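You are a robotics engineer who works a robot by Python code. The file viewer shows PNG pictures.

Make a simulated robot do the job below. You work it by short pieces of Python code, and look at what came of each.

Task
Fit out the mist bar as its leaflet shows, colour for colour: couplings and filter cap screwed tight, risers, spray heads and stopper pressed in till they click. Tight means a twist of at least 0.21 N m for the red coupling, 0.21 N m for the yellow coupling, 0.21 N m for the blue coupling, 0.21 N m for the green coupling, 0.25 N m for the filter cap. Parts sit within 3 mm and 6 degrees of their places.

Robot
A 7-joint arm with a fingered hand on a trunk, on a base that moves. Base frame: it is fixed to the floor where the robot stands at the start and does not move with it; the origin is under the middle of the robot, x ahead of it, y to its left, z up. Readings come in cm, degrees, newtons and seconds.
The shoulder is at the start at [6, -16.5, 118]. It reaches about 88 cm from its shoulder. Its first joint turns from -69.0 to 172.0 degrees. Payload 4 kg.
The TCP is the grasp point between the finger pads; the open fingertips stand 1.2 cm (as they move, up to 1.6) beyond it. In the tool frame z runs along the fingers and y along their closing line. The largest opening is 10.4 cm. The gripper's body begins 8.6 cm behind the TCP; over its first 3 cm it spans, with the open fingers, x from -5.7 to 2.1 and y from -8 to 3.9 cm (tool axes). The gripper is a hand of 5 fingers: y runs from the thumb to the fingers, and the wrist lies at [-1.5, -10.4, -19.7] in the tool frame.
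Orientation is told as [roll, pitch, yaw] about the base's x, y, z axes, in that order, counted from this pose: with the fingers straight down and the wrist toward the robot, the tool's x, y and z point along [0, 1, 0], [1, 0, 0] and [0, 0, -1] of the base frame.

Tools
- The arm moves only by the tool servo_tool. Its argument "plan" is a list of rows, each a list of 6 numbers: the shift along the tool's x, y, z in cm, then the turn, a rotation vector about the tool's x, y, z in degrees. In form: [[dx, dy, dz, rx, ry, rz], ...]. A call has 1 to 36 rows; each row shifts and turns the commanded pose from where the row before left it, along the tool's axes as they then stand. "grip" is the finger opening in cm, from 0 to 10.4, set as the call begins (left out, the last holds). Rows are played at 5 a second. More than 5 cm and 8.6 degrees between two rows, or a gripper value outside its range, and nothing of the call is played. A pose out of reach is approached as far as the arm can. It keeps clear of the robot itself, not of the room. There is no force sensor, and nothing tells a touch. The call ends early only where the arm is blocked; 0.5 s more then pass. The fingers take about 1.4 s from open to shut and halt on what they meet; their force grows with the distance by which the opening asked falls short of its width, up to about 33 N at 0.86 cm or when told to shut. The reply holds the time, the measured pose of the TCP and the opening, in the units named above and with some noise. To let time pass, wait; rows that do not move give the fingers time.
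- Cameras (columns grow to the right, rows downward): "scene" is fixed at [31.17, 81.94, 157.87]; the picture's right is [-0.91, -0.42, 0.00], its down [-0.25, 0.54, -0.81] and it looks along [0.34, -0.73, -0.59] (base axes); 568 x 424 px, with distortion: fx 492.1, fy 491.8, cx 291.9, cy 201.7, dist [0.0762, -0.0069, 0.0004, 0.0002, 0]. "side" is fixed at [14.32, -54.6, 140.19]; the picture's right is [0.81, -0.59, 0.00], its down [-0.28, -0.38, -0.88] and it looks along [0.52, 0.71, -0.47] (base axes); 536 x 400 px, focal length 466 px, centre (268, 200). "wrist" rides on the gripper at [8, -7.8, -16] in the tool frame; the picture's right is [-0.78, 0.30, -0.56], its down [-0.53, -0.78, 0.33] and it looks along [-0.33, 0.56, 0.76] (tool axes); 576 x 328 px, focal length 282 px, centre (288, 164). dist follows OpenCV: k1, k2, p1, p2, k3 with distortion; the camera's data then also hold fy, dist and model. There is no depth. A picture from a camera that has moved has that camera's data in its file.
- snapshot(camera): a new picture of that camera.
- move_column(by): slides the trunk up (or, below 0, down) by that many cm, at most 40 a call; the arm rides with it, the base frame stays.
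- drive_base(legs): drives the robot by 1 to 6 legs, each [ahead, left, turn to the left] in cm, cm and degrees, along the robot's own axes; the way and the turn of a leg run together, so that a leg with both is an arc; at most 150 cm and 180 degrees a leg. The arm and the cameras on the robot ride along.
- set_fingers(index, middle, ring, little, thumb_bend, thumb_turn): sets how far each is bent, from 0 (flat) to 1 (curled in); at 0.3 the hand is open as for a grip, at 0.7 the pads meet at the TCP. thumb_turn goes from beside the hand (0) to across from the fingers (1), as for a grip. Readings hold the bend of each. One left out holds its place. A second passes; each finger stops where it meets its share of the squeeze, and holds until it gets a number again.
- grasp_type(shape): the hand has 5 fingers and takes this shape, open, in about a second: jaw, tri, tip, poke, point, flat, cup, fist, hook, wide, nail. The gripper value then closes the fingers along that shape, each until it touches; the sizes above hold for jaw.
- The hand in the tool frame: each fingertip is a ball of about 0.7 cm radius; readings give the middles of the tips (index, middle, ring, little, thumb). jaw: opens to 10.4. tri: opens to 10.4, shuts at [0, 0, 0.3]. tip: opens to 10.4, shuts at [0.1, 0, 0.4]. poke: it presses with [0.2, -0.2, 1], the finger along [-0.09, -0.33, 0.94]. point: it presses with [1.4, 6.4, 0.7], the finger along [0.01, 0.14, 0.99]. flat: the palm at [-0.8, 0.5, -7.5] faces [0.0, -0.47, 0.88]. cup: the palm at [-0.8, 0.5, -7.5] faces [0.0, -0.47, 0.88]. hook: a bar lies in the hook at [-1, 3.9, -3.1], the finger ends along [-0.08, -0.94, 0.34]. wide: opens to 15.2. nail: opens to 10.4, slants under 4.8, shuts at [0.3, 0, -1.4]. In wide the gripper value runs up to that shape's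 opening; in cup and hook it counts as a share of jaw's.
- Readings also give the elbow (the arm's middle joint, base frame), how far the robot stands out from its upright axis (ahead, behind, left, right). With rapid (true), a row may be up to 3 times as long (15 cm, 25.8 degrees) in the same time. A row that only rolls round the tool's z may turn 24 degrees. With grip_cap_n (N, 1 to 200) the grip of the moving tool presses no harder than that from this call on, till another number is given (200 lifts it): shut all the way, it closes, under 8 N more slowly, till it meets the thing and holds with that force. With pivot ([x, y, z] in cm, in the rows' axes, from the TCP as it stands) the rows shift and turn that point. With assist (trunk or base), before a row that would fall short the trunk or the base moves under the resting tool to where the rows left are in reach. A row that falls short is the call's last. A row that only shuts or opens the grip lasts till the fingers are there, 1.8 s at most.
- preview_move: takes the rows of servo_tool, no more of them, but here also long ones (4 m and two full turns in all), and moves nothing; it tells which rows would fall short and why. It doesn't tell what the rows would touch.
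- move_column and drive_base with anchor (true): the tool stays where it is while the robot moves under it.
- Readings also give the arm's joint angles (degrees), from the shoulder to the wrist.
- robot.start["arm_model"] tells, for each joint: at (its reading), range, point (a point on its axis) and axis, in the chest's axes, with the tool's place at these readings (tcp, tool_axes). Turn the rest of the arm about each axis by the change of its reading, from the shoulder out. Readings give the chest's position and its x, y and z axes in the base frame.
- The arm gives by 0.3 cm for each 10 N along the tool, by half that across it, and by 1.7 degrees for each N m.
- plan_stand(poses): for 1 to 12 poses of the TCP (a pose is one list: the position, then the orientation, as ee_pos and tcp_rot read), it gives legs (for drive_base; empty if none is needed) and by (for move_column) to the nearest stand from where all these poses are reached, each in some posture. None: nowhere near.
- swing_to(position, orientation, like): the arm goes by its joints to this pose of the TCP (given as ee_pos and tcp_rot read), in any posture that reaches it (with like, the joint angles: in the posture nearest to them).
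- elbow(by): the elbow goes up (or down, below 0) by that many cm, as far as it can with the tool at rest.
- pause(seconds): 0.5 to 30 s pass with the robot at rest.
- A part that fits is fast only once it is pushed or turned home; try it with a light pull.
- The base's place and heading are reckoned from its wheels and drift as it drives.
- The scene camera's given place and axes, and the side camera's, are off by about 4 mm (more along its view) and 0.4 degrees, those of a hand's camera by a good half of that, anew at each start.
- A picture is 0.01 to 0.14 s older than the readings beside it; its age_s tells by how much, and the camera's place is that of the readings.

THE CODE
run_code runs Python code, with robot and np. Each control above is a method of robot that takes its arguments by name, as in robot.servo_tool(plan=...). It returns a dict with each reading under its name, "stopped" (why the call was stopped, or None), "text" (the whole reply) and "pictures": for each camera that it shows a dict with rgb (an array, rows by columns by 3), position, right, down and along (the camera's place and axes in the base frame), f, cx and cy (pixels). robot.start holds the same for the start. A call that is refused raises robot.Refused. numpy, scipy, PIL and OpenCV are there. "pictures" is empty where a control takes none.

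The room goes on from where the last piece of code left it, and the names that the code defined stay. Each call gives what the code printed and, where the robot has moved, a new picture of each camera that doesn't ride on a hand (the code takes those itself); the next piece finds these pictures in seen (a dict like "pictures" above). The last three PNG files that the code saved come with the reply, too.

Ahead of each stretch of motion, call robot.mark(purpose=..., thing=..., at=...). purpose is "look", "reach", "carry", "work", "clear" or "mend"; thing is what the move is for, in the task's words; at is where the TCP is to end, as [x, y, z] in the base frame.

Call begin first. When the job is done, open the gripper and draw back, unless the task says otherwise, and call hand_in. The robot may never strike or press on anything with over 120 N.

Request:
begin()

```text
The code runs in /workdir/runs/start0.
t: 0.0
ee_pos: [27.07, 15.91, 120.15]
tcp_rot: [0.0, 0.1, 0.0]
width: 10.35
shape: jaw
bend: [0.3, 0.3, 0.3, 0.3, 0.3, 0.97]
fingertips: [[0.57, 5.77, 0.3], [-1.08, 5.86, 0.33], [-2.81, 5.93, -0.03], [-4.33, 5.74, -1.91], [0.0, -5.95, 0.15]]
joint angles: [129.7, -1.3, -71.2, 114.1, 100.4, -105.9, 117.4]
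elbow: [31.72, -13.8, 140.18]
trunk travel left (down, up): [-67.5, 23.5]
robot x, y, heading: [0.31, 0.29, 0.2]
stands out: [40.1, 24.0, 24.0, 24.0]
chest position: [0.17, -0.06, 118.04]
chest axes: [[1.0, 0.0, -0.0017], [0.0, 1.0, 0.0005], [0.0017, -0.0005, 1.0]]
at 0 s; pictures: scene, side
```

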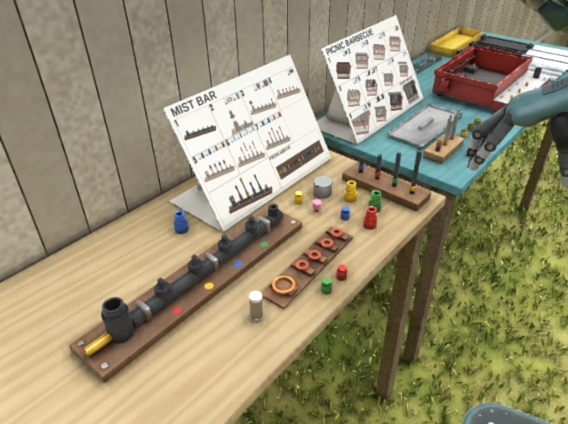

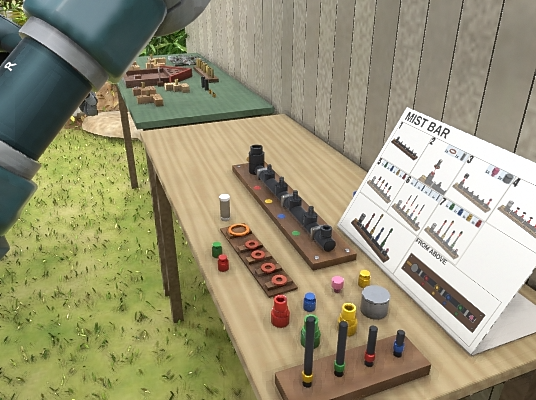

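```python
from PIL import Image
import cv2, json
print(robot.start.keys())
print(json.dumps(robot.start['arm_model'],default=str))
print([m for m in dir(robot) if not m.startswith('_')])
for k,v in robot.start['pictures'].items():
    print(k,{a:b for a,b in v.items() if a!='rgb'})
def save(img,name,box=None,s=3):
    im=Image.fromarray(img)
    if box: im=im.crop(box)
    im=im.resize((int(im.width*s),int(im.height*s)),Image.BICUBIC)
    im.save(name)
P0=robot.start['pictures']
save(P0['scene']['rgb'],'a.png',(150,40,350,240),6)
save(P0['side']['rgb'],'b.png',(330,100,536,360),5)
w=robot.snapshot(camera='wrist')
print(w.keys(), {a:b for a,b in w['pictures']['wrist'].items() if a!='rgb'})
save(w['pictures']['wrist']['rgb'],'c.png',None,2)
```

```text
dict_keys(['stopped', 'text', 't', 'ee_pos', 'tcp_rot', 'width', 'shape', 'bend', 'fingertips', 'joint angles', 'elbow', 'trunk travel left (down, up)', 'robot x, y, heading', 'stands out', 'chest position', 'chest axes', 'pictures', 'arm_model'])
{"at": [129.68, -1.3, -71.22, 114.14, 100.38, -105.87, 117.35], "range": [[-66.0, 170.0], [-23.0, 147.0], [-147.0, 147.0], [2.0, 144.0], [-164.0, 164.0], [-115.0, 115.0], [-172.0, 172.0]], "point": [[5.79, -9.44, 0.01], [5.79, -16.44, 0.01], [13.63, -16.21, 6.53], [31.47, -13.77, 22.23], [27.39, -4.2, 23.08], [16.14, 14.39, 22.02], [19.46, 14.39, 17.63]], "axis": [[0.0, -1.0, 0.0005], [0.6399, -0.0004, -0.7685], [0.7683, 0.0231, 0.6397], [-0.6002, -0.3215, 0.7324], [-0.5173, 0.8544, -0.0489], [0.7082, 0.4595, 0.536], [0.6036, -0.0003, -0.7973]], "slides": [false, false, false, false, false, false, false], "tcp": [26.63, 15.89, 2.32], "tool_axes": [[0.0002, 1.0, -0.0002], [1.0, -0.0002, 0.0023], [0.0023, -0.0002, -1.0]]}
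['Refused', 'start']
scene {'position': array([ 31.17,  81.94, 157.87]), 'right': array([-0.9072, -0.4207,  0.    ]), 'down': array([-0.2496,  0.5382, -0.805 ]), 'along': array([ 0.3386, -0.7303, -0.5933]), 'f': 492.1, 'cx': 291.9, 'cy': 201.7, 'fy': 491.8, 'dist': array([ 0.0762, -0.0069,  0.0004,  0.0002,  0.    ]), 'model': 'radial', 'age_s': 0.101}
wrist {'position': array([ 19.22,  23.82, 136.19]), 'right': array([ 0.296 , -0.7764,  0.5564]), 'down': array([-0.7768, -0.5346, -0.3326]), 'along': array([ 0.5558, -0.3338, -0.7614]), 'f': 282.3, 'cx': 288.0, 'cy': 164.0, 'age_s': 0.087}
side {'position': array([ 14.32, -54.6 , 140.19]), 'right': array([ 0.8051, -0.5931,  0.    ]), 'down': array([-0.2763, -0.375 , -0.8849]), 'along': array([ 0.5249,  0.7124, -0.4658]), 'f': 465.7, 'cx': 268.0, 'cy': 200.0, 'age_s': 0.086}
dict_keys(['stopped', 'text', 'taken', 'pictures']) {'position': array([ 19.22,  23.82, 136.19]), 'right': array([ 0.296 , -0.7764,  0.5564]), 'down': array([-0.7768, -0.5346, -0.3326]), 'along': array([ 0.5558, -0.3338, -0.7614]), 'f': 282.3, 'cx': 288.0, 'cy': 164.0, 'age_s': 0.087}
at 0 s; pictures: a.png, b.png, c.png
```

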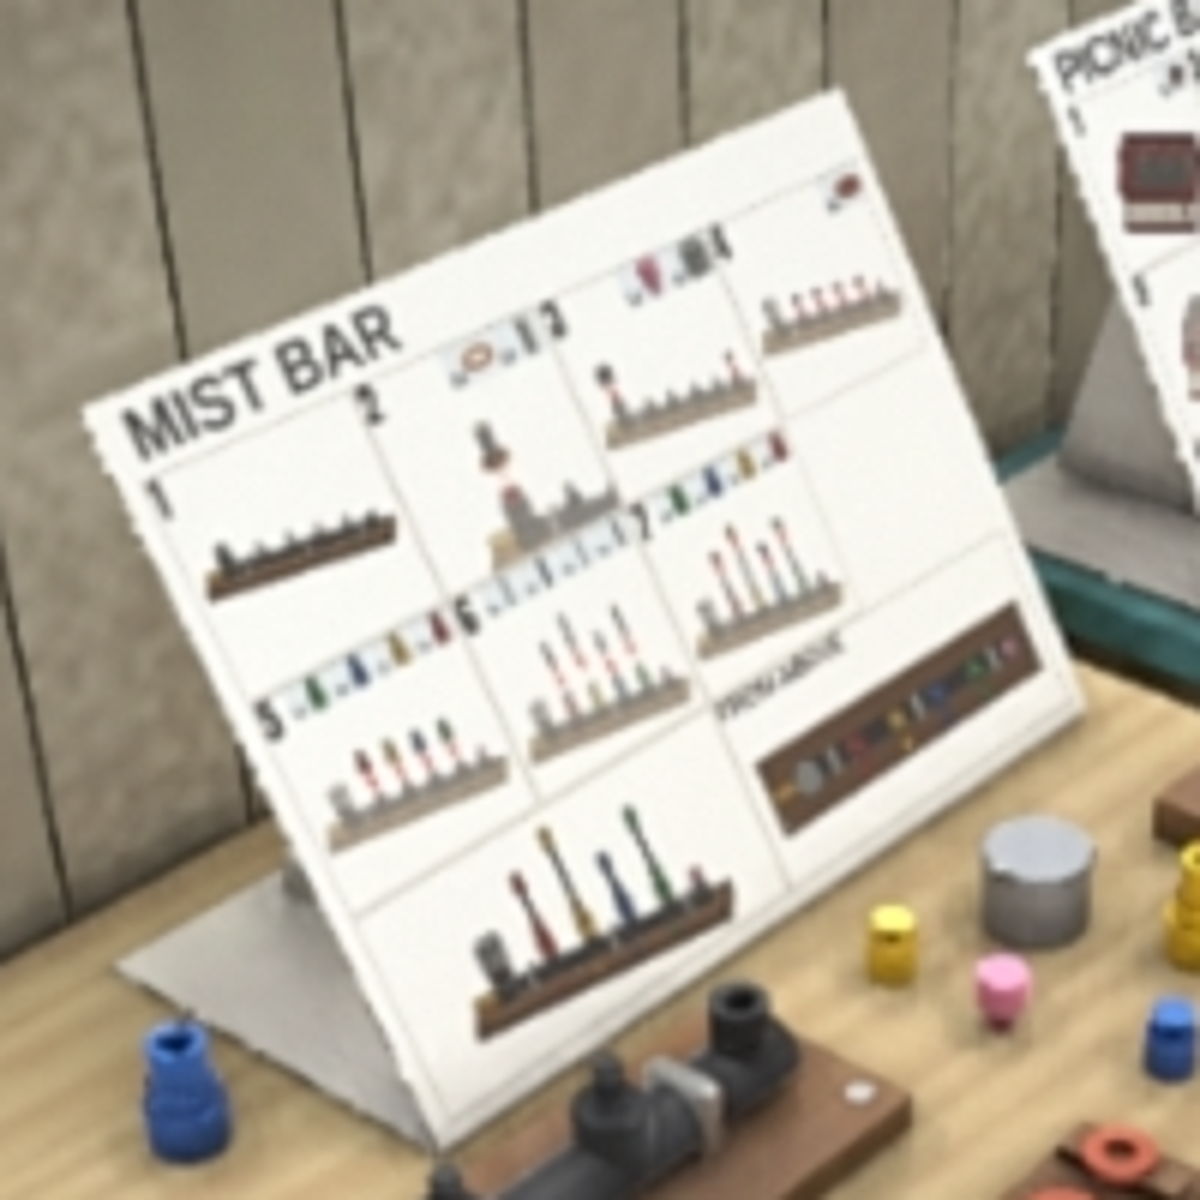

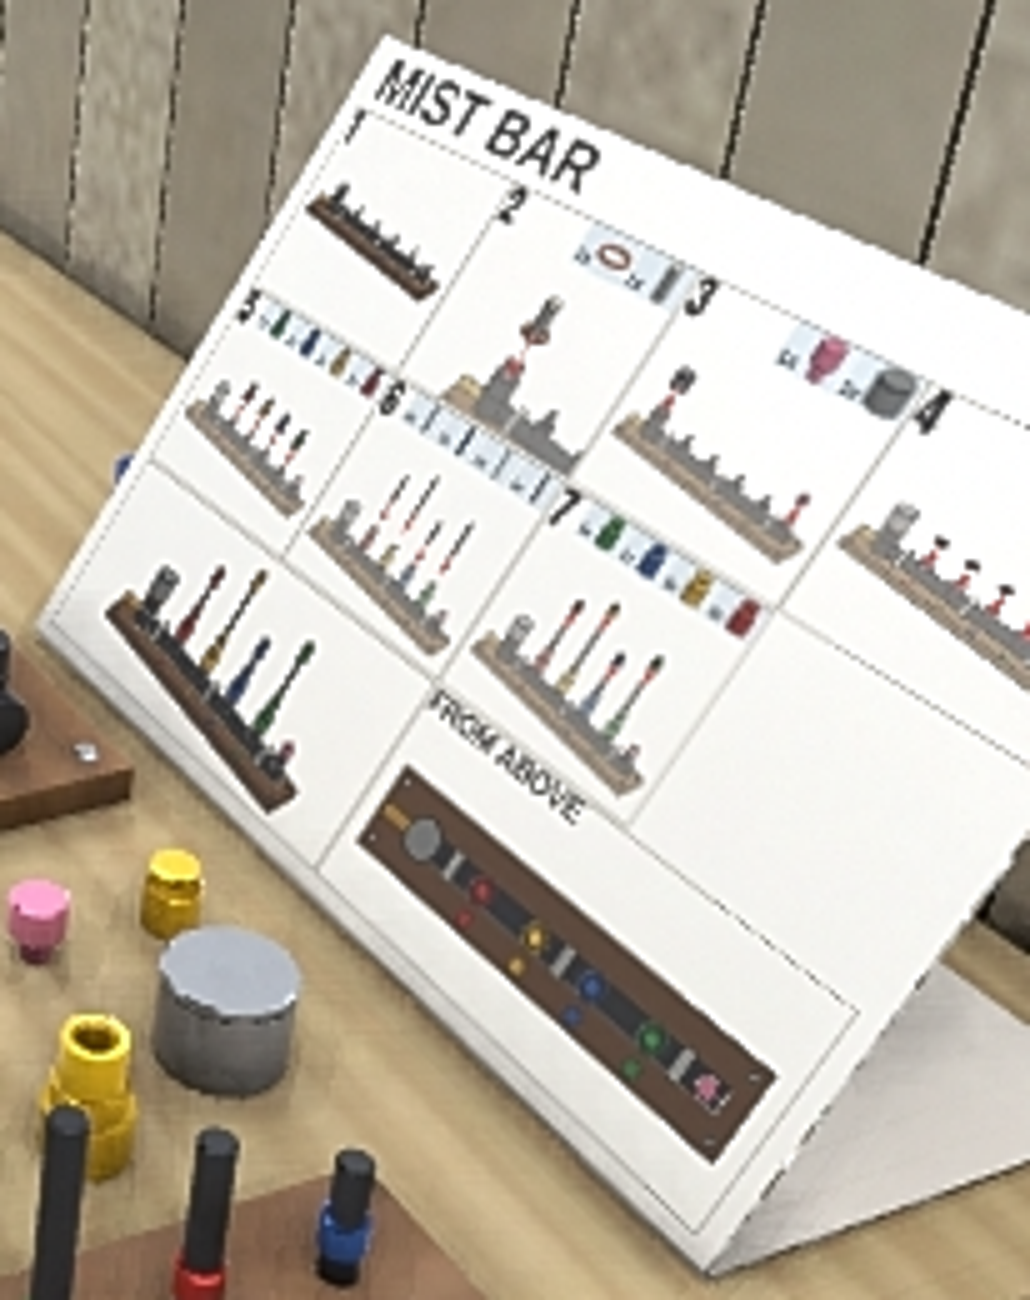

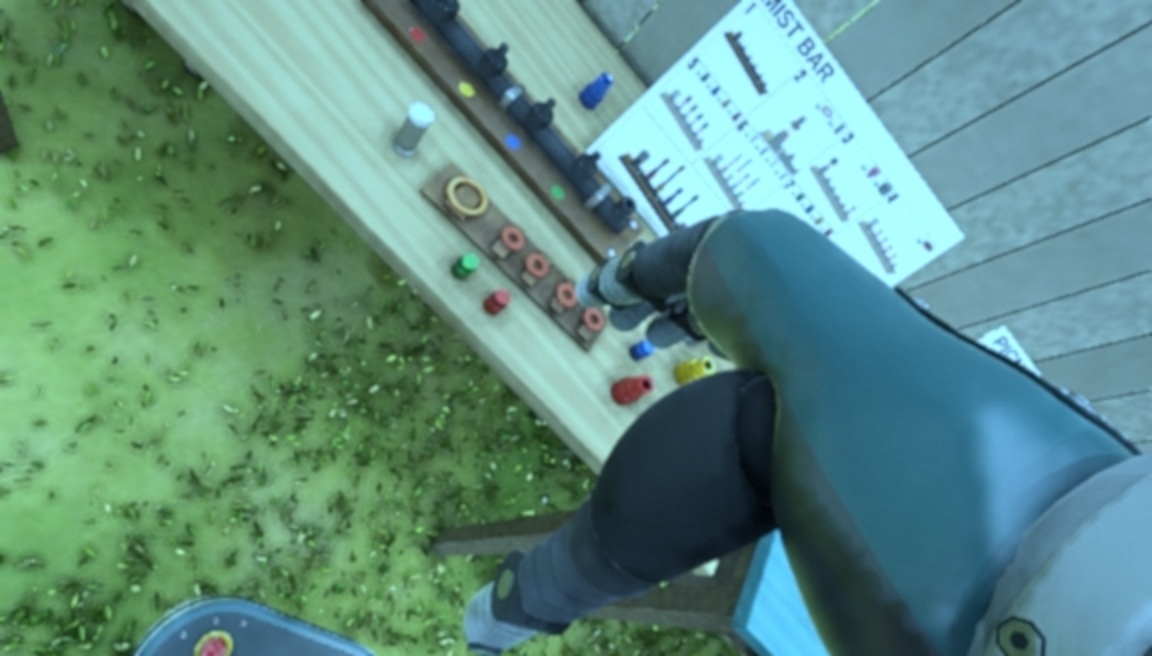

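```python
def snap(cam,n=8):
    acc=None
    for i in range(n):
        p=robot.snapshot(camera=cam)['pictures'][cam]
        acc=p['rgb'].astype(float) if acc is None else acc+p['rgb']
    p=dict(p); p['rgb']=np.clip(acc/n+0.5,0,255).astype(np.uint8); p['fl']=acc/n
    return p
import time
t=time.time()
S0=snap('scene',12); D0=snap('side',12); W0=snap('wrist',12)
print(time.time()-t)
def save(img,name,box=None,s=3,grid=0):
    im=Image.fromarray(img)
    if box is None: box=(0,0,im.width,im.height)
    im=im.crop(box)
    im=im.resize((int(im.width*s),int(im.height*s)),Image.LANCZOS)
    if grid:
        from PIL import ImageDraw
        d=ImageDraw.Draw(im)
        for u in range((box[0]//grid+1)*grid,box[2],grid):
            x=(u-box[0]+0.5)*s; d.line([(x,0),(x,8)],fill=(255,0,255)); d.text((x+2,8),str(u),fill=(255,0,255))
        for v in range((box[1]//grid+1)*grid,box[3],grid):
            y=(v-box[1]+0.5)*s; d.line([(0,y),(8,y)],fill=(255,0,255)); d.text((10,y-4),str(v),fill=(255,0,255))
    im.save(name)
save(S0['rgb'],'a.png',(60,190,260,390),6,20)
save(S0['rgb'],'b.png',(240,140,440,330),6,20)
save(D0['rgb'],'c.png',(200,135,440,400),5,20)
```

```text
9.651522159576416
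at 0 s; pictures: a.png, b.png, c.png
```

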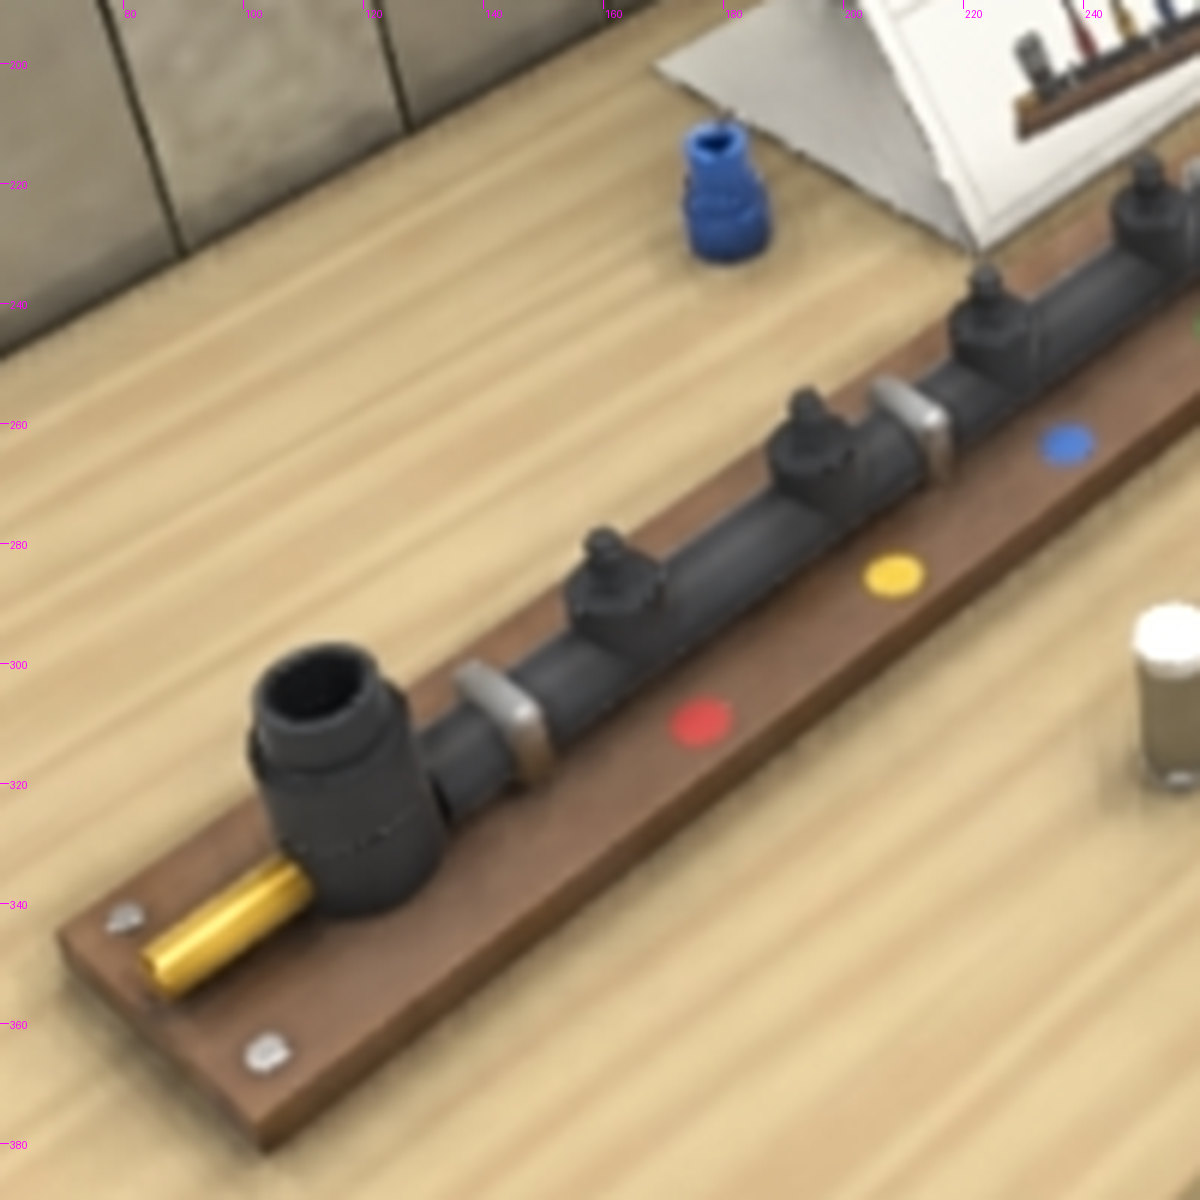

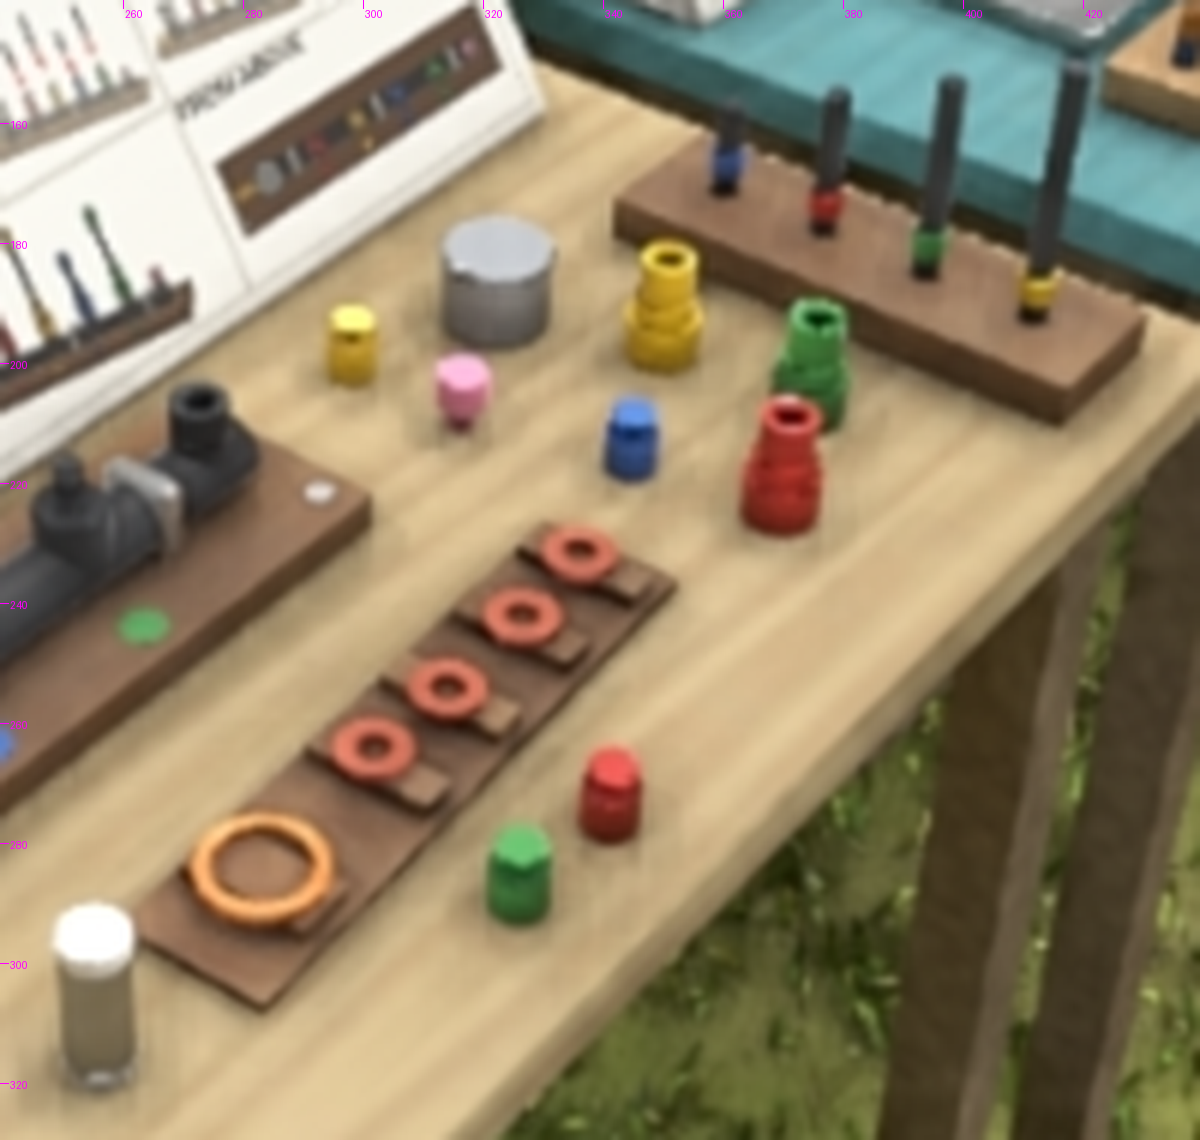

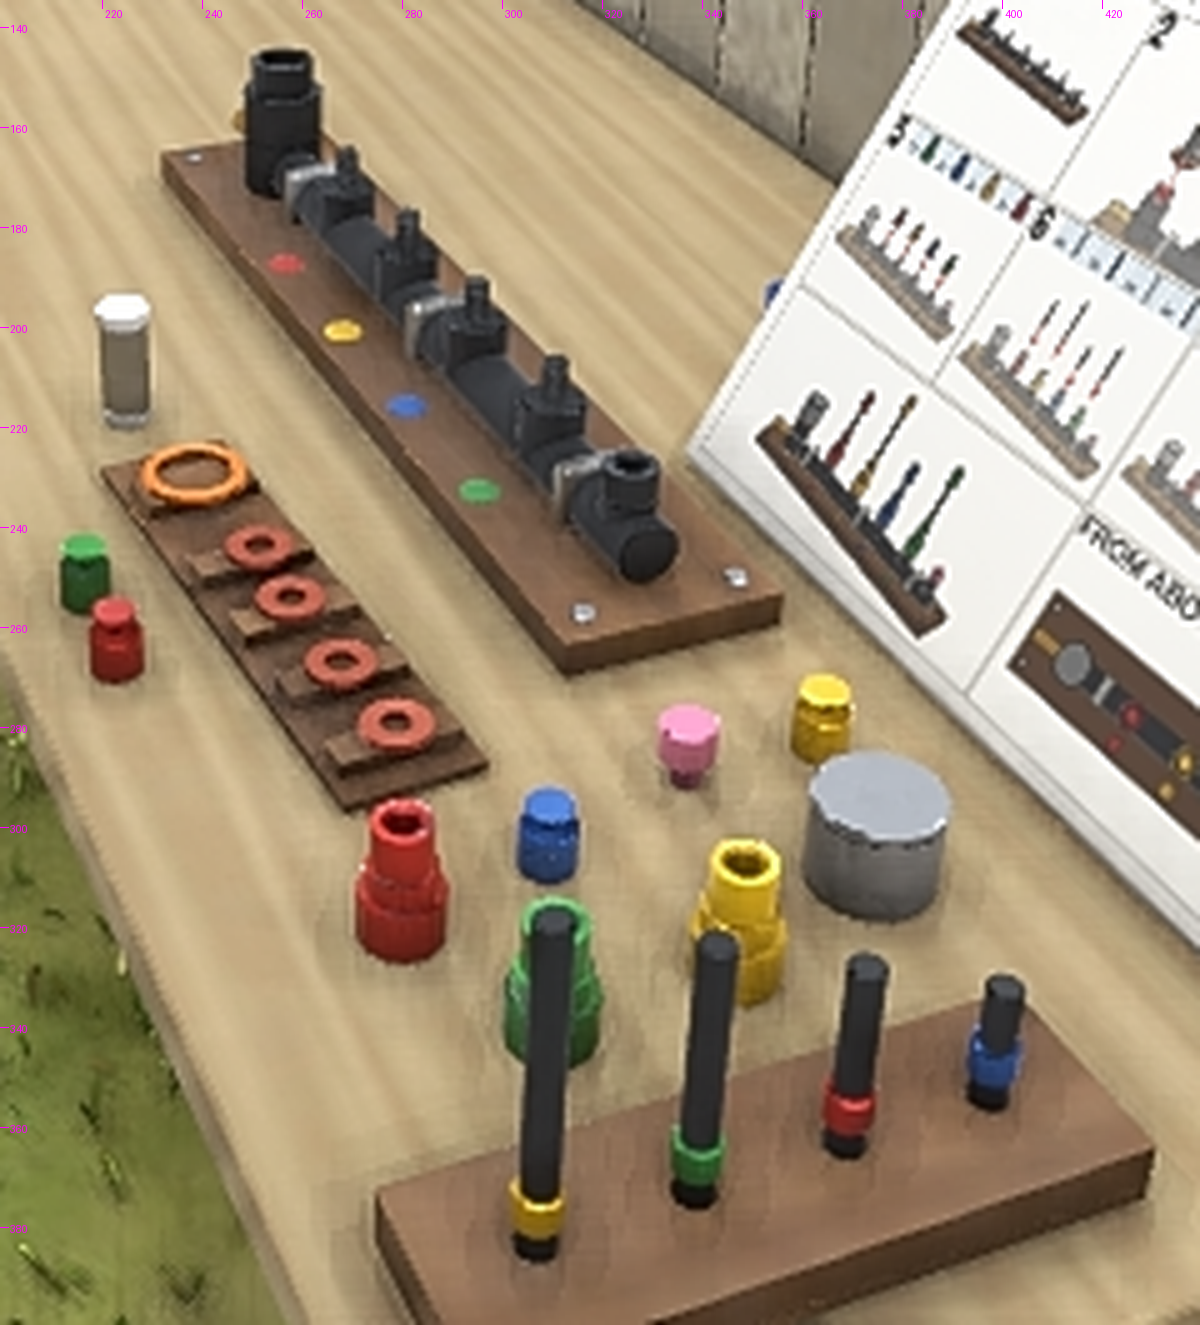

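```python
def rect(p,pts,size=(1400,1050)):
    H=cv2.getPerspectiveTransform(np.float32(pts),np.float32([[0,0],[size[0],0],[size[0],size[1]],[0,size[1]]]))
    return cv2.warpPerspective(p['rgb'],H,size,flags=cv2.INTER_LANCZOS4)
Image.fromarray(rect(S0,[[163.3,107.2],[289.6,54.3],[330.5,157.5],[222.6,231.5]])).save('a.png')
# side: extrapolated top right
Image.fromarray(rect(D0,[[406.5,106.5],[612,192],[471,354.5],[337,225]])).save('b.png')
save(W0['rgb'],'c.png',(170,0,490,220),5,20)
```

```text
at 0 s; pictures: a.png, b.png, c.png
```

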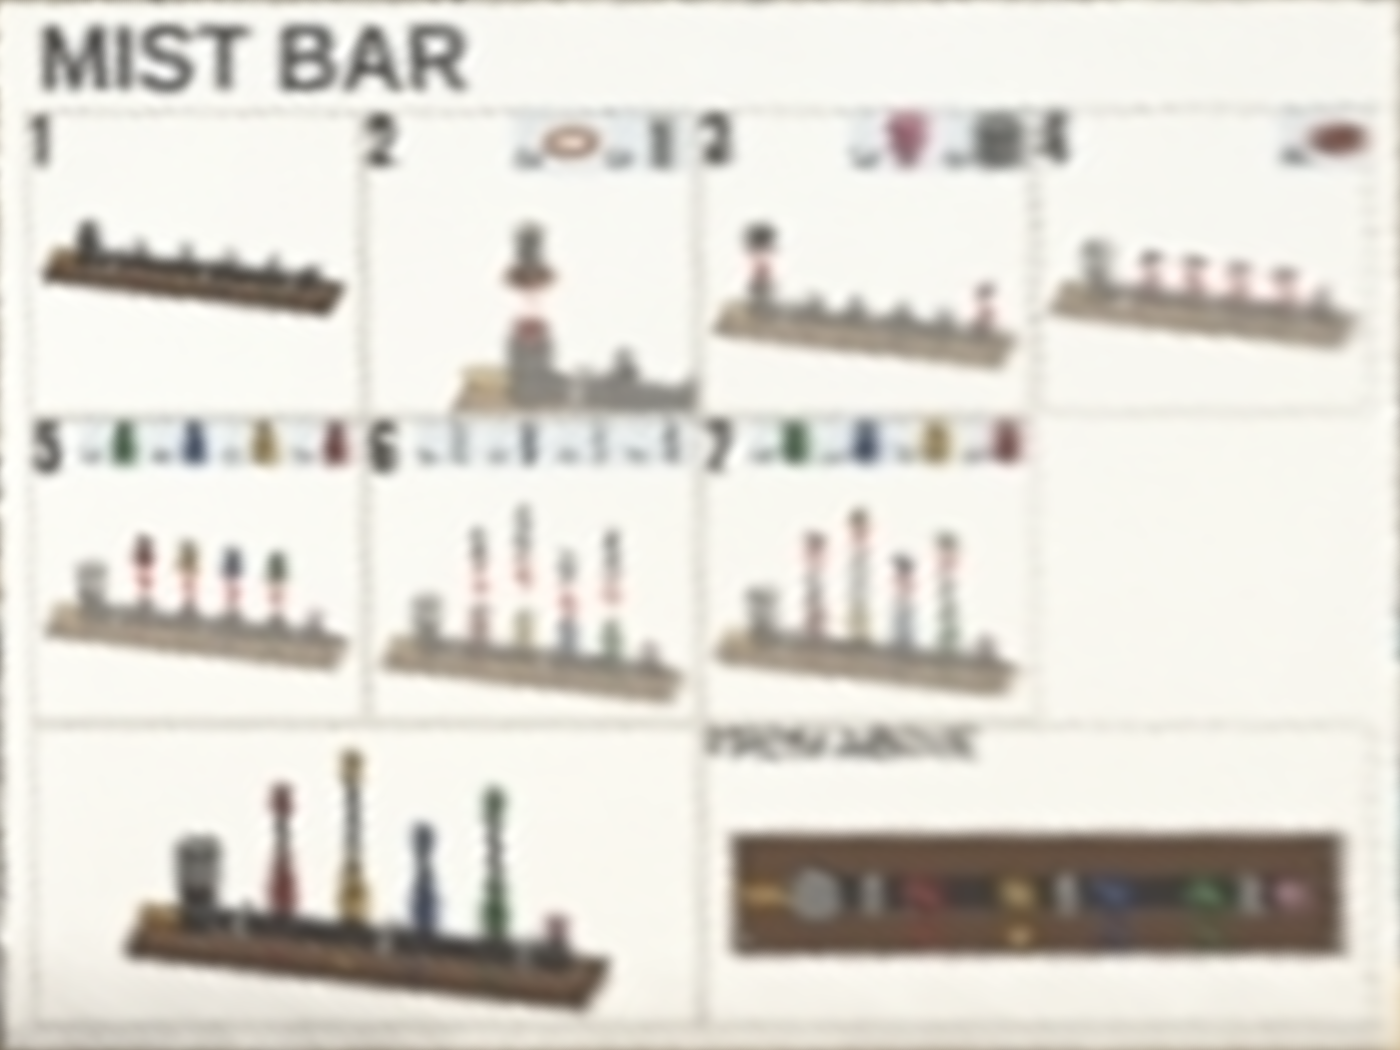

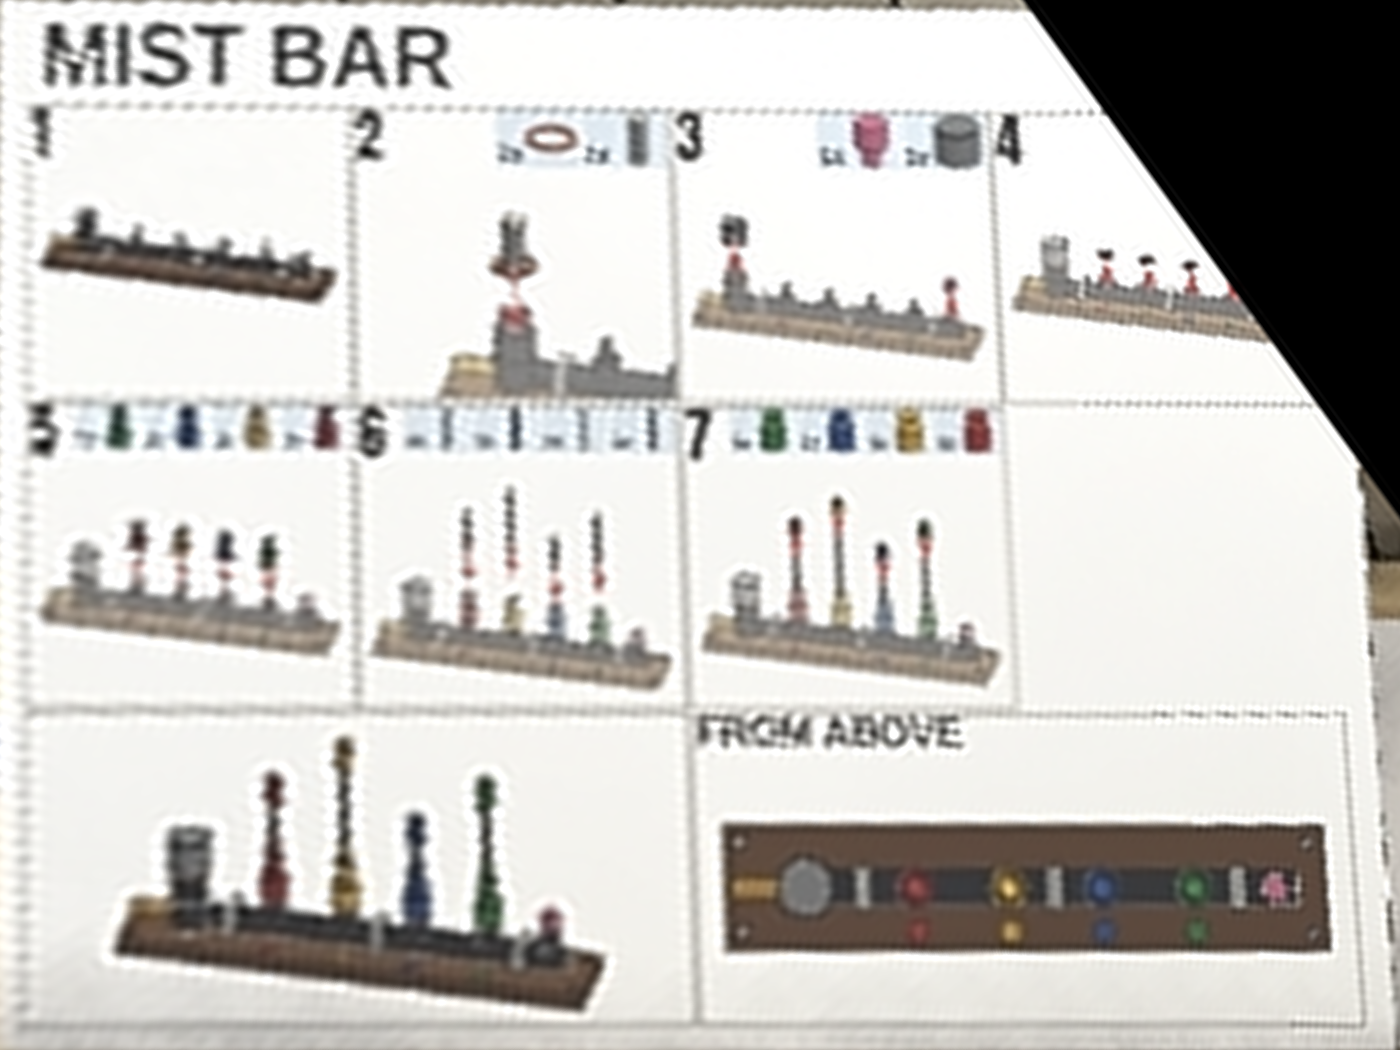

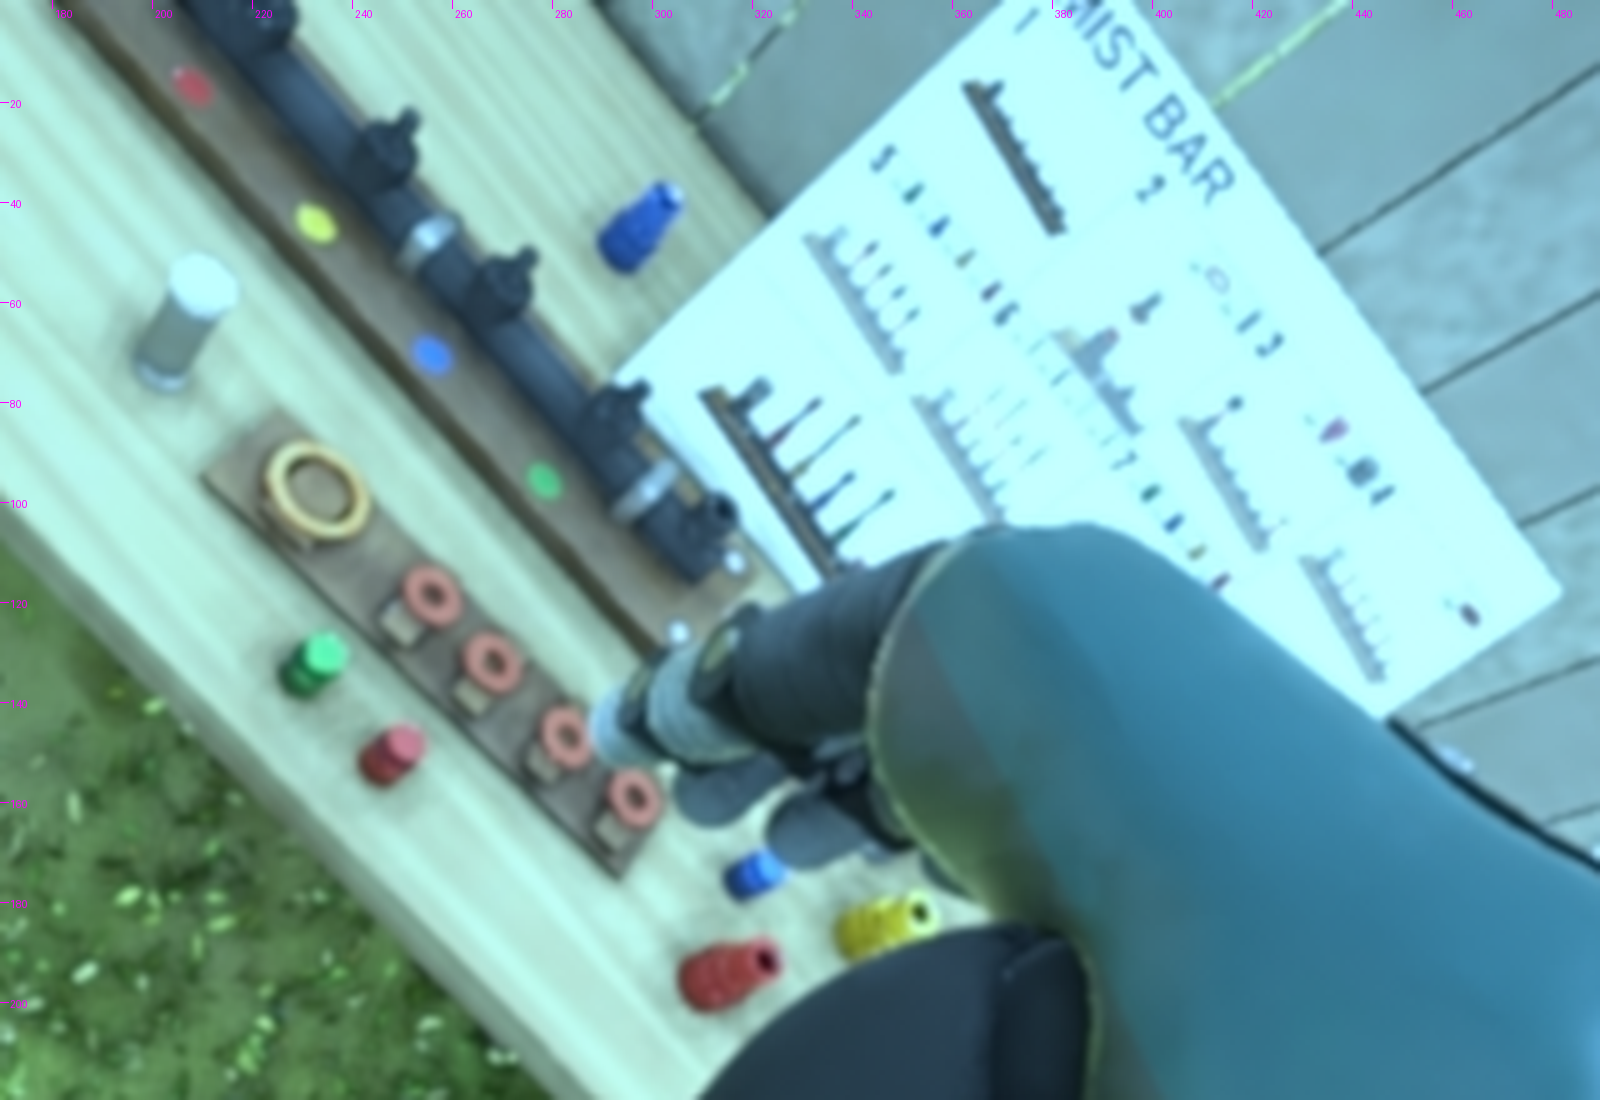

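```python
from scipy.spatial.transform import Rotation as Rot
from scipy.optimize import least_squares
np.set_printoptions(precision=3,suppress=True,linewidth=160)
class Cam:
    def __init__(s,p,dp=np.zeros(3),dr=np.zeros(3)):
        R=np.array([p['right'],p['down'],p['along']],float).T
        u,_,vt=np.linalg.svd(R); R=u@vt
        s.p0=np.array(p['position'],float); s.R0=R
        s.pos=s.p0+R@np.asarray(dp); s.R=R@Rot.from_rotvec(np.radians(dr)).as_matrix()
        s.f=p['f']; s.fy=p.get('fy',p['f']); s.cx=p['cx']-0.5; s.cy=p['cy']-0.5; s.dist=p.get('dist',None)
    def proj(s,X):
        X=np.asarray(X,float); c=(X-s.pos)@s.R
        x=c[...,0]/c[...,2]; y=c[...,1]/c[...,2]
        if s.dist is not None:
            k1,k2,p1,p2,k3=s.dist; r2=x*x+y*y; g=1+k1*r2+k2*r2**2+k3*r2**3
            x,y=x*g+2*p1*x*y+p2*(r2+2*x*x), y*g+p1*(r2+2*y*y)+2*p2*x*y
        return np.stack([s.cx+s.f*x,s.cy+s.fy*y],-1)
    def ray(s,uv):
        uv=np.asarray(uv,float); xd=(uv[...,0]-s.cx)/s.f; yd=(uv[...,1]-s.cy)/s.fy; x,y=xd,yd
        if s.dist is not None:
            k1,k2,p1,p2,k3=s.dist
            for i in range(10):
                r2=x*x+y*y; g=1+k1*r2+k2*r2**2+k3*r2**3
                x,y=(xd-(2*p1*x*y+p2*(r2+2*x*x)))/g,(yd-(p1*(r2+2*y*y)+2*p2*x*y))/g
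        d=np.stack([x,y,np.ones_like(x)],-1)@s.R.T
        return d/np.linalg.norm(d,axis=-1,keepdims=True)
    def onz(s,uv,z):
        d=s.ray(uv); return s.pos+d*((z-s.pos[2])/d[...,2])[...,None]
def cv(box,s,d): return {k:np.array([box[0]+v[0]/s-0.5,box[1]+v[1]/s-0.5]) for k,v in d.items()}
oS=cv((60,190),6,dict(dr=(701,722),dy=(894,576),db=(1068,444),s1=(124,917),s2=(266,1052),pr=(603,540),py=(806,400),pb=(986,276),pg=(1146,166),hs=(315,685),cb=(716,142),B2=(260,1125)))
oS.update(cv((240,140),6,dict(dg=(144,626),s3=(319,492),sp=(199,402),w4=(579,551),w3=(522,614),w2=(447,686),w1=(373,745),ring=(261,866),fil=(94,934),hg=(521,846),hr=(612,766),hb=(633,413),hy=(352,319),pink=(463,371),cap=(498,248),cy=(669,259),cg=(818,317),cr=(790,414),rb=(732,105),rr=(837,95),rg=(952,82),ry=(1074,70),B3=(371,497),L1=(546,105),T1=(262,1005),T2=(678,583),K1=(1062,392),K2=(1146,318),K3=(613,200))))
oS['L0']=np.array([222.5,231.8])
oD=cv((200,135),5,dict(dr=(286,263),dy=(342,330),db=(406,405),dg=(479,490),s2=(194,157),s3=(584,612),s4=(736,576),pr=(347,151),py=(407,213),pb=(477,282),pg=(556,361),hs=(282,58),sp=(631,463),w4=(396,722),w3=(340,662),w2=(290,596),w1=(259,545),ring=(194,473),fil=(123,306),hg=(84,545),hr=(114,609),hb=(549,803),hy=(825,690),pink=(688,721),cap=(880,795),cr=(402,820),cy=(745,862),cg=(556,921),ry=(553,920),rg=(718,945),rr=(867,967),rb=(1005,988),B2=(161,154),B3=(567,646),T1=(101,470),T2=(344,805),K1=(376,1196),L0=(686,455)))
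oW=cv((170,0),5,dict(dr=(193,87),dy=(315,223),db=(431,355),dg=(543,481),s3=(678,633),s4=(735,561),w4=(636,797),w3=(568,736),w2=(495,662),w1=(434,595),ring=(317,489),fil=(204,285),hg=(326,653),hr=(405,744),cr=(766,960),cy=(920,912),cb=(667,198),sp=(720,511),T1=(202,478),T2=(620,875)))
oD['L1']=np.array([330+708/5-.5,100+1276/5-.5])
def tri(cams,uvs):
    A=np.zeros((3,3));b=np.zeros(3)
    for c,uv in zip(cams,uvs):
        d=c.ray(uv);M=np.eye(3)-np.outer(d,d);A+=M;b+=M@c.pos
    return np.linalg.solve(A,b)
obs=[oS,oD,oW];pics=[S0,D0,W0]
names=[k for k in sorted(set(oS)|set(oD)|set(oW)) if sum(k in o for o in obs)>=2]
c0=[Cam(p) for p in pics]
X0=np.array([tri([c for c,o in zip(c0,obs) if k in o],[o[k] for o in obs if k in o]) for k in names])
groups=[['dr','dy','db','dg'],['s2','s3','s4'],['w1','w2','w3','w4'],['hg','hr','hb','hy'],['cr','cy','cg','cb'],['pr','py','pb','pg']]
def res(x):
    cs=[Cam(p,x[6*i:6*i+3],x[6*i+3:6*i+6]) for i,p in enumerate(pics)]
    X=dict(zip(names,x[18:].reshape(-1,3))); r=[]
    for c,o in zip(cs,obs):
        for k in names:
            if k in o: r+=list((c.proj(X[k])-o[k])/0.3)
    for i,sc in enumerate([1,1,0.6]):
        r+=list(x[6*i:6*i+3]/(np.array([.3,.3,.5])*sc))+list(x[6*i+3:6*i+6]/(0.3*sc))
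    for g in groups:
        z=np.array([X[k][2] for k in g]); r+=list((z-z.mean())/0.02)
    return np.array(r)
sol=least_squares(res,np.r_[np.zeros(18),X0.ravel()],loss='soft_l1')
print(sol.x[:18].reshape(3,6)); X=dict(zip(names,sol.x[18:].reshape(-1,3)))
CS,CD,CW0=[Cam(p,sol.x[6*i:6*i+3],sol.x[6*i+3:6*i+6]) for i,p in enumerate(pics)]
for k,x0 in zip(names,X0): print(k,X[k],x0,[np.round(c.proj(X[k])-o[k],1) for c,o in zip([CS,CD,CW0],obs) if k in o])
```

```text
[[ 0.077  0.04  -0.159  0.08   0.122  0.058]
 [-0.023 -0.004 -0.02   0.134  0.071 -0.075]
 [ 0.023 -0.024  0.088 -0.188 -0.039 -0.151]]
B2 [79.165 50.617 86.771] [79.255 50.739 86.52 ] [array([-0.1, -0.1]), array([-0.1,  0.1])]
B3 [66.082  0.493 86.695] [66.24   0.622 86.416] [array([-0.1, -0.1]), array([-0.1,  0.1])]
K1 [ 43.523 -16.881  86.978] [ 43.695 -16.795  86.719] [array([0.1, 0.1]), array([ 0.1, -0. ])]
L0 [81.644  9.825 85.452] [81.809  9.968 85.153] [array([0., 0.]), array([ 0., -0.])]
L1 [ 70.917 -30.979  85.671] [ 71.209 -30.906  85.313] [array([0.1, 0.1]), array([ 0.1, -0.1])]
T1 [59.26  24.321 85.553] [59.411 24.439 85.394] [array([0.4, 0. ]), array([0.3, 0.1]), array([-0.1, -0.4])]
T2 [54.158 -0.928 85.54 ] [54.337 -0.835 85.379] [array([-0.5, -0.1]), array([-0.1, -0. ]), array([-0.1,  0.7])]
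cap [ 66.958 -14.607  88.774] [ 67.165 -14.485  88.463] [array([-0.1, -0.1]), array([-0.1,  0.1])]
cb [90.878 12.708 89.938] [91.174 12.827 89.965] [array([-0.1, -0.1]), array([-0.2,  0.2])]
cg [ 52.951 -13.699  89.937] [ 53.127 -13.587  89.669] [array([-0., -0.]), array([-0.,  0.])]
cr [52.009 -7.054 89.94 ] [52.169 -7.01  89.768] [array([0.1, 0.1]), array([-0. ,  0.2]), array([ 0. , -0.3])]
cy [ 59.712 -15.197  89.932] [ 59.919 -15.15   89.704] [array([-0.1, -0.2]), array([-0.1, -0.1]), array([0.1, 0.1])]
db [72.404 18.898 87.024] [72.587 19.016 86.879] [array([-0.,  0.]), array([ 0., -0.]), array([0., 0.])]
dg [70.362 11.148 87.021] [70.565 11.248 86.837] [array([-0. , -0.1]), array([-0.1, -0. ]), array([ 0.1, -0. ])]
dr [76.544 34.361 87.023] [76.707 34.503 86.905] [array([-0., -0.]), array([ 0., -0.]), array([-0.1,  0. ])]
dy [74.482 26.653 87.024] [74.654 26.781 86.897] [array([-0., -0.]), array([ 0.1, -0.1]), array([-0.2,  0.1])]
fil [63.027 28.335 91.058] [63.195 28.456 90.926] [array([-0.1, -0. ]), array([-0.3,  0.2]), array([ 0.1, -0. ])]
hb [58.298 -7.337 87.831] [58.464 -7.218 87.556] [array([-0.1, -0.1]), array([-0.,  0.])]
hg [53.68  16.412 87.829] [53.843 16.506 87.643] [array([-0. , -0.2]), array([-0.1,  0. ]), array([-0. , -0.1])]
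hr [52.22  11.698 87.831] [52.368 11.778 87.661] [array([0., 0.]), array([-0.2,  0.2]), array([ 0.2, -0.4])]
hs [82.285 42.677 94.51 ] [82.36  42.813 94.244] [array([0.1, 0.1]), array([ 0.2, -0.2])]
hy [70.907 -8.499 87.833] [71.099 -8.374 87.55 ] [array([-0. ,  0.1]), array([0. , 0.1])]
pb [75.694 18.001 92.757] [75.825 18.144 92.513] [array([-0.,  0.]), array([0., 0.])]
pg [73.707 10.303 92.748] [73.881 10.443 92.413] [array([ 0. , -0.3]), array([-0.1, -0.3])]
pink [65.343 -6.943 87.961] [65.525 -6.817 87.673] [array([-0., -0.]), array([-0.,  0.])]
pr [79.818 33.507 92.758] [79.918 33.648 92.533] [array([-0.,  0.]), array([0. , 0.1])]
py [77.719 25.751 92.759] [77.821 25.897 92.541] [array([0. , 0.2]), array([0.1, 0.1])]
rb [ 60.346 -24.971  91.646] [ 60.597 -24.871  91.343] [array([0.1, 0.1]), array([ 0.1, -0.1])]
rg [ 50.726 -22.385  96.594] [ 50.945 -22.268  96.321] [array([0., 0.]), array([ 0., -0.])]
ring [61.432 20.026 86.798] [61.6   20.137 86.634] [array([-0.1,  0.2]), array([-0. , -0.2]), array([0.2, 0.2])]
rr [ 55.57  -23.632  94.083] [ 55.805 -23.524  93.795] [array([0.1, 0.1]), array([ 0.1, -0. ])]
ry [ 45.909 -21.041  99.054] [ 46.114 -20.917  98.798] [array([0., 0.]), array([ 0., -0.])]
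s2 [80.404 48.922 87.032] [80.492 49.035 86.682] [array([0.1, 0. ]), array([ 0.1, -0.4])]
s3 [67.807  1.435 87.036] [67.99   1.496 86.854] [array([ 0.1, -0.1]), array([-0. ,  0.2]), array([-0. , -0.5])]
s4 [74.572 -0.274 87.036] [74.636 -0.238 86.956] [array([0. , 0.1]), array([-0., -0.])]
sp [71.849  3.52  91.491] [72.049  3.619 91.318] [array([-0.1,  0. ]), array([-0.2,  0.3]), array([ 0.4, -0.2])]
w1 [60.324 13.322 86.932] [60.492 13.42  86.776] [array([0. , 0.2]), array([ 0.1, -0.1]), array([0. , 0.1])]
w2 [59.179  9.45  86.934] [59.345  9.538 86.793] [array([-0.,  0.]), array([ 0.2, -0. ]), array([-0.2,  0.2])]
w3 [58.174  4.721 86.928] [58.361  4.796 86.732] [array([0. , 0.1]), array([ 0.1, -0.3]), array([0. , 0.2])]
w4 [57.571  0.41  86.928] [57.761  0.476 86.722] [array([ 0.1, -0.2]), array([ 0. , -0.1]), array([-0.1,  0. ])]
at 0 s; pictures: none, as the robot has not moved
```

```python
from PIL import ImageDraw
def ortho(pic,cam,P,w=3.0,zl=-6,zh=1.5,s=60):
    # vertical plane through P facing the camera; metric crop
    P=np.array(P,float); d=P-cam.pos; h=np.array([d[1],-d[0],0]); h/=np.linalg.norm(h)
    xs=np.arange(-w,w,1/s); zs=np.arange(zh,zl,-1/s)
    G=P+xs[None,:,None]*h+zs[:,None,None]*np.array([0,0,1.])
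    uv=cam.proj(G).astype(np.float32)
    im=Image.fromarray(cv2.remap(pic['rgb'],uv[...,0],uv[...,1],cv2.INTER_LANCZOS4))
    dr=ImageDraw.Draw(im)
    for x in np.arange(-int(w),int(w)+.1,.5):
        X_=(x+w)*s; dr.line([(X_,0),(X_,12 if x%1==0 else 6)],fill=(255,0,255))
    for z in np.arange(np.ceil(P[2]+zl),P[2]+zh,1):
        Y=(P[2]+zh-z)*s; dr.line([(0,Y),(10,Y)],fill=(255,0,255)); dr.text((12,Y-5),str(int(z)),fill=(255,0,255))
    dr.line([(w*s-4,zh*s),(w*s+4,zh*s)],fill=(0,255,255)); dr.line([(w*s,zh*s-4),(w*s,zh*s+4)],fill=(0,255,255))
    return np.array(im)
def grid(rows,name):
    W=max(sum(i.shape[1] for i in r) for r in rows); out=[]
    for r in rows:
        H=max(i.shape[0] for i in r)
        r=np.hstack([np.pad(i,((0,H-i.shape[0]),(0,0),(0,0))) for i in r]); out.append(np.pad(r,((0,0),(0,W-r.shape[1]),(0,0))))
    Image.fromarray(np.vstack(out)).save(name)
grid([[ortho(p,c,X[k],2.5,-7,2) for k in ['cr','cy','hb','hy','pink']] for p,c in [(D0,CD),(S0,CS)]],'a.png')
grid([[ortho(p,c,X[k],3,-8,2,50) for k in ['hs','fil','cap','pg','sp']] for p,c in [(D0,CD),(S0,CS)]],'b.png')
grid([[ortho(p,c,X[k],3,-3,3,50) for k in ['ring','w1','w2','w3','w4']] for p,c in [(D0,CD),(S0,CS)]]+[[ortho(p,c,X[k],2,-9,1,50) for p,c in [(D0,CD),(S0,CS)] for k in ['rb','rr','rg']]],'c.png')
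```

```text
at 0 s; pictures: a.png, b.png, c.png
```

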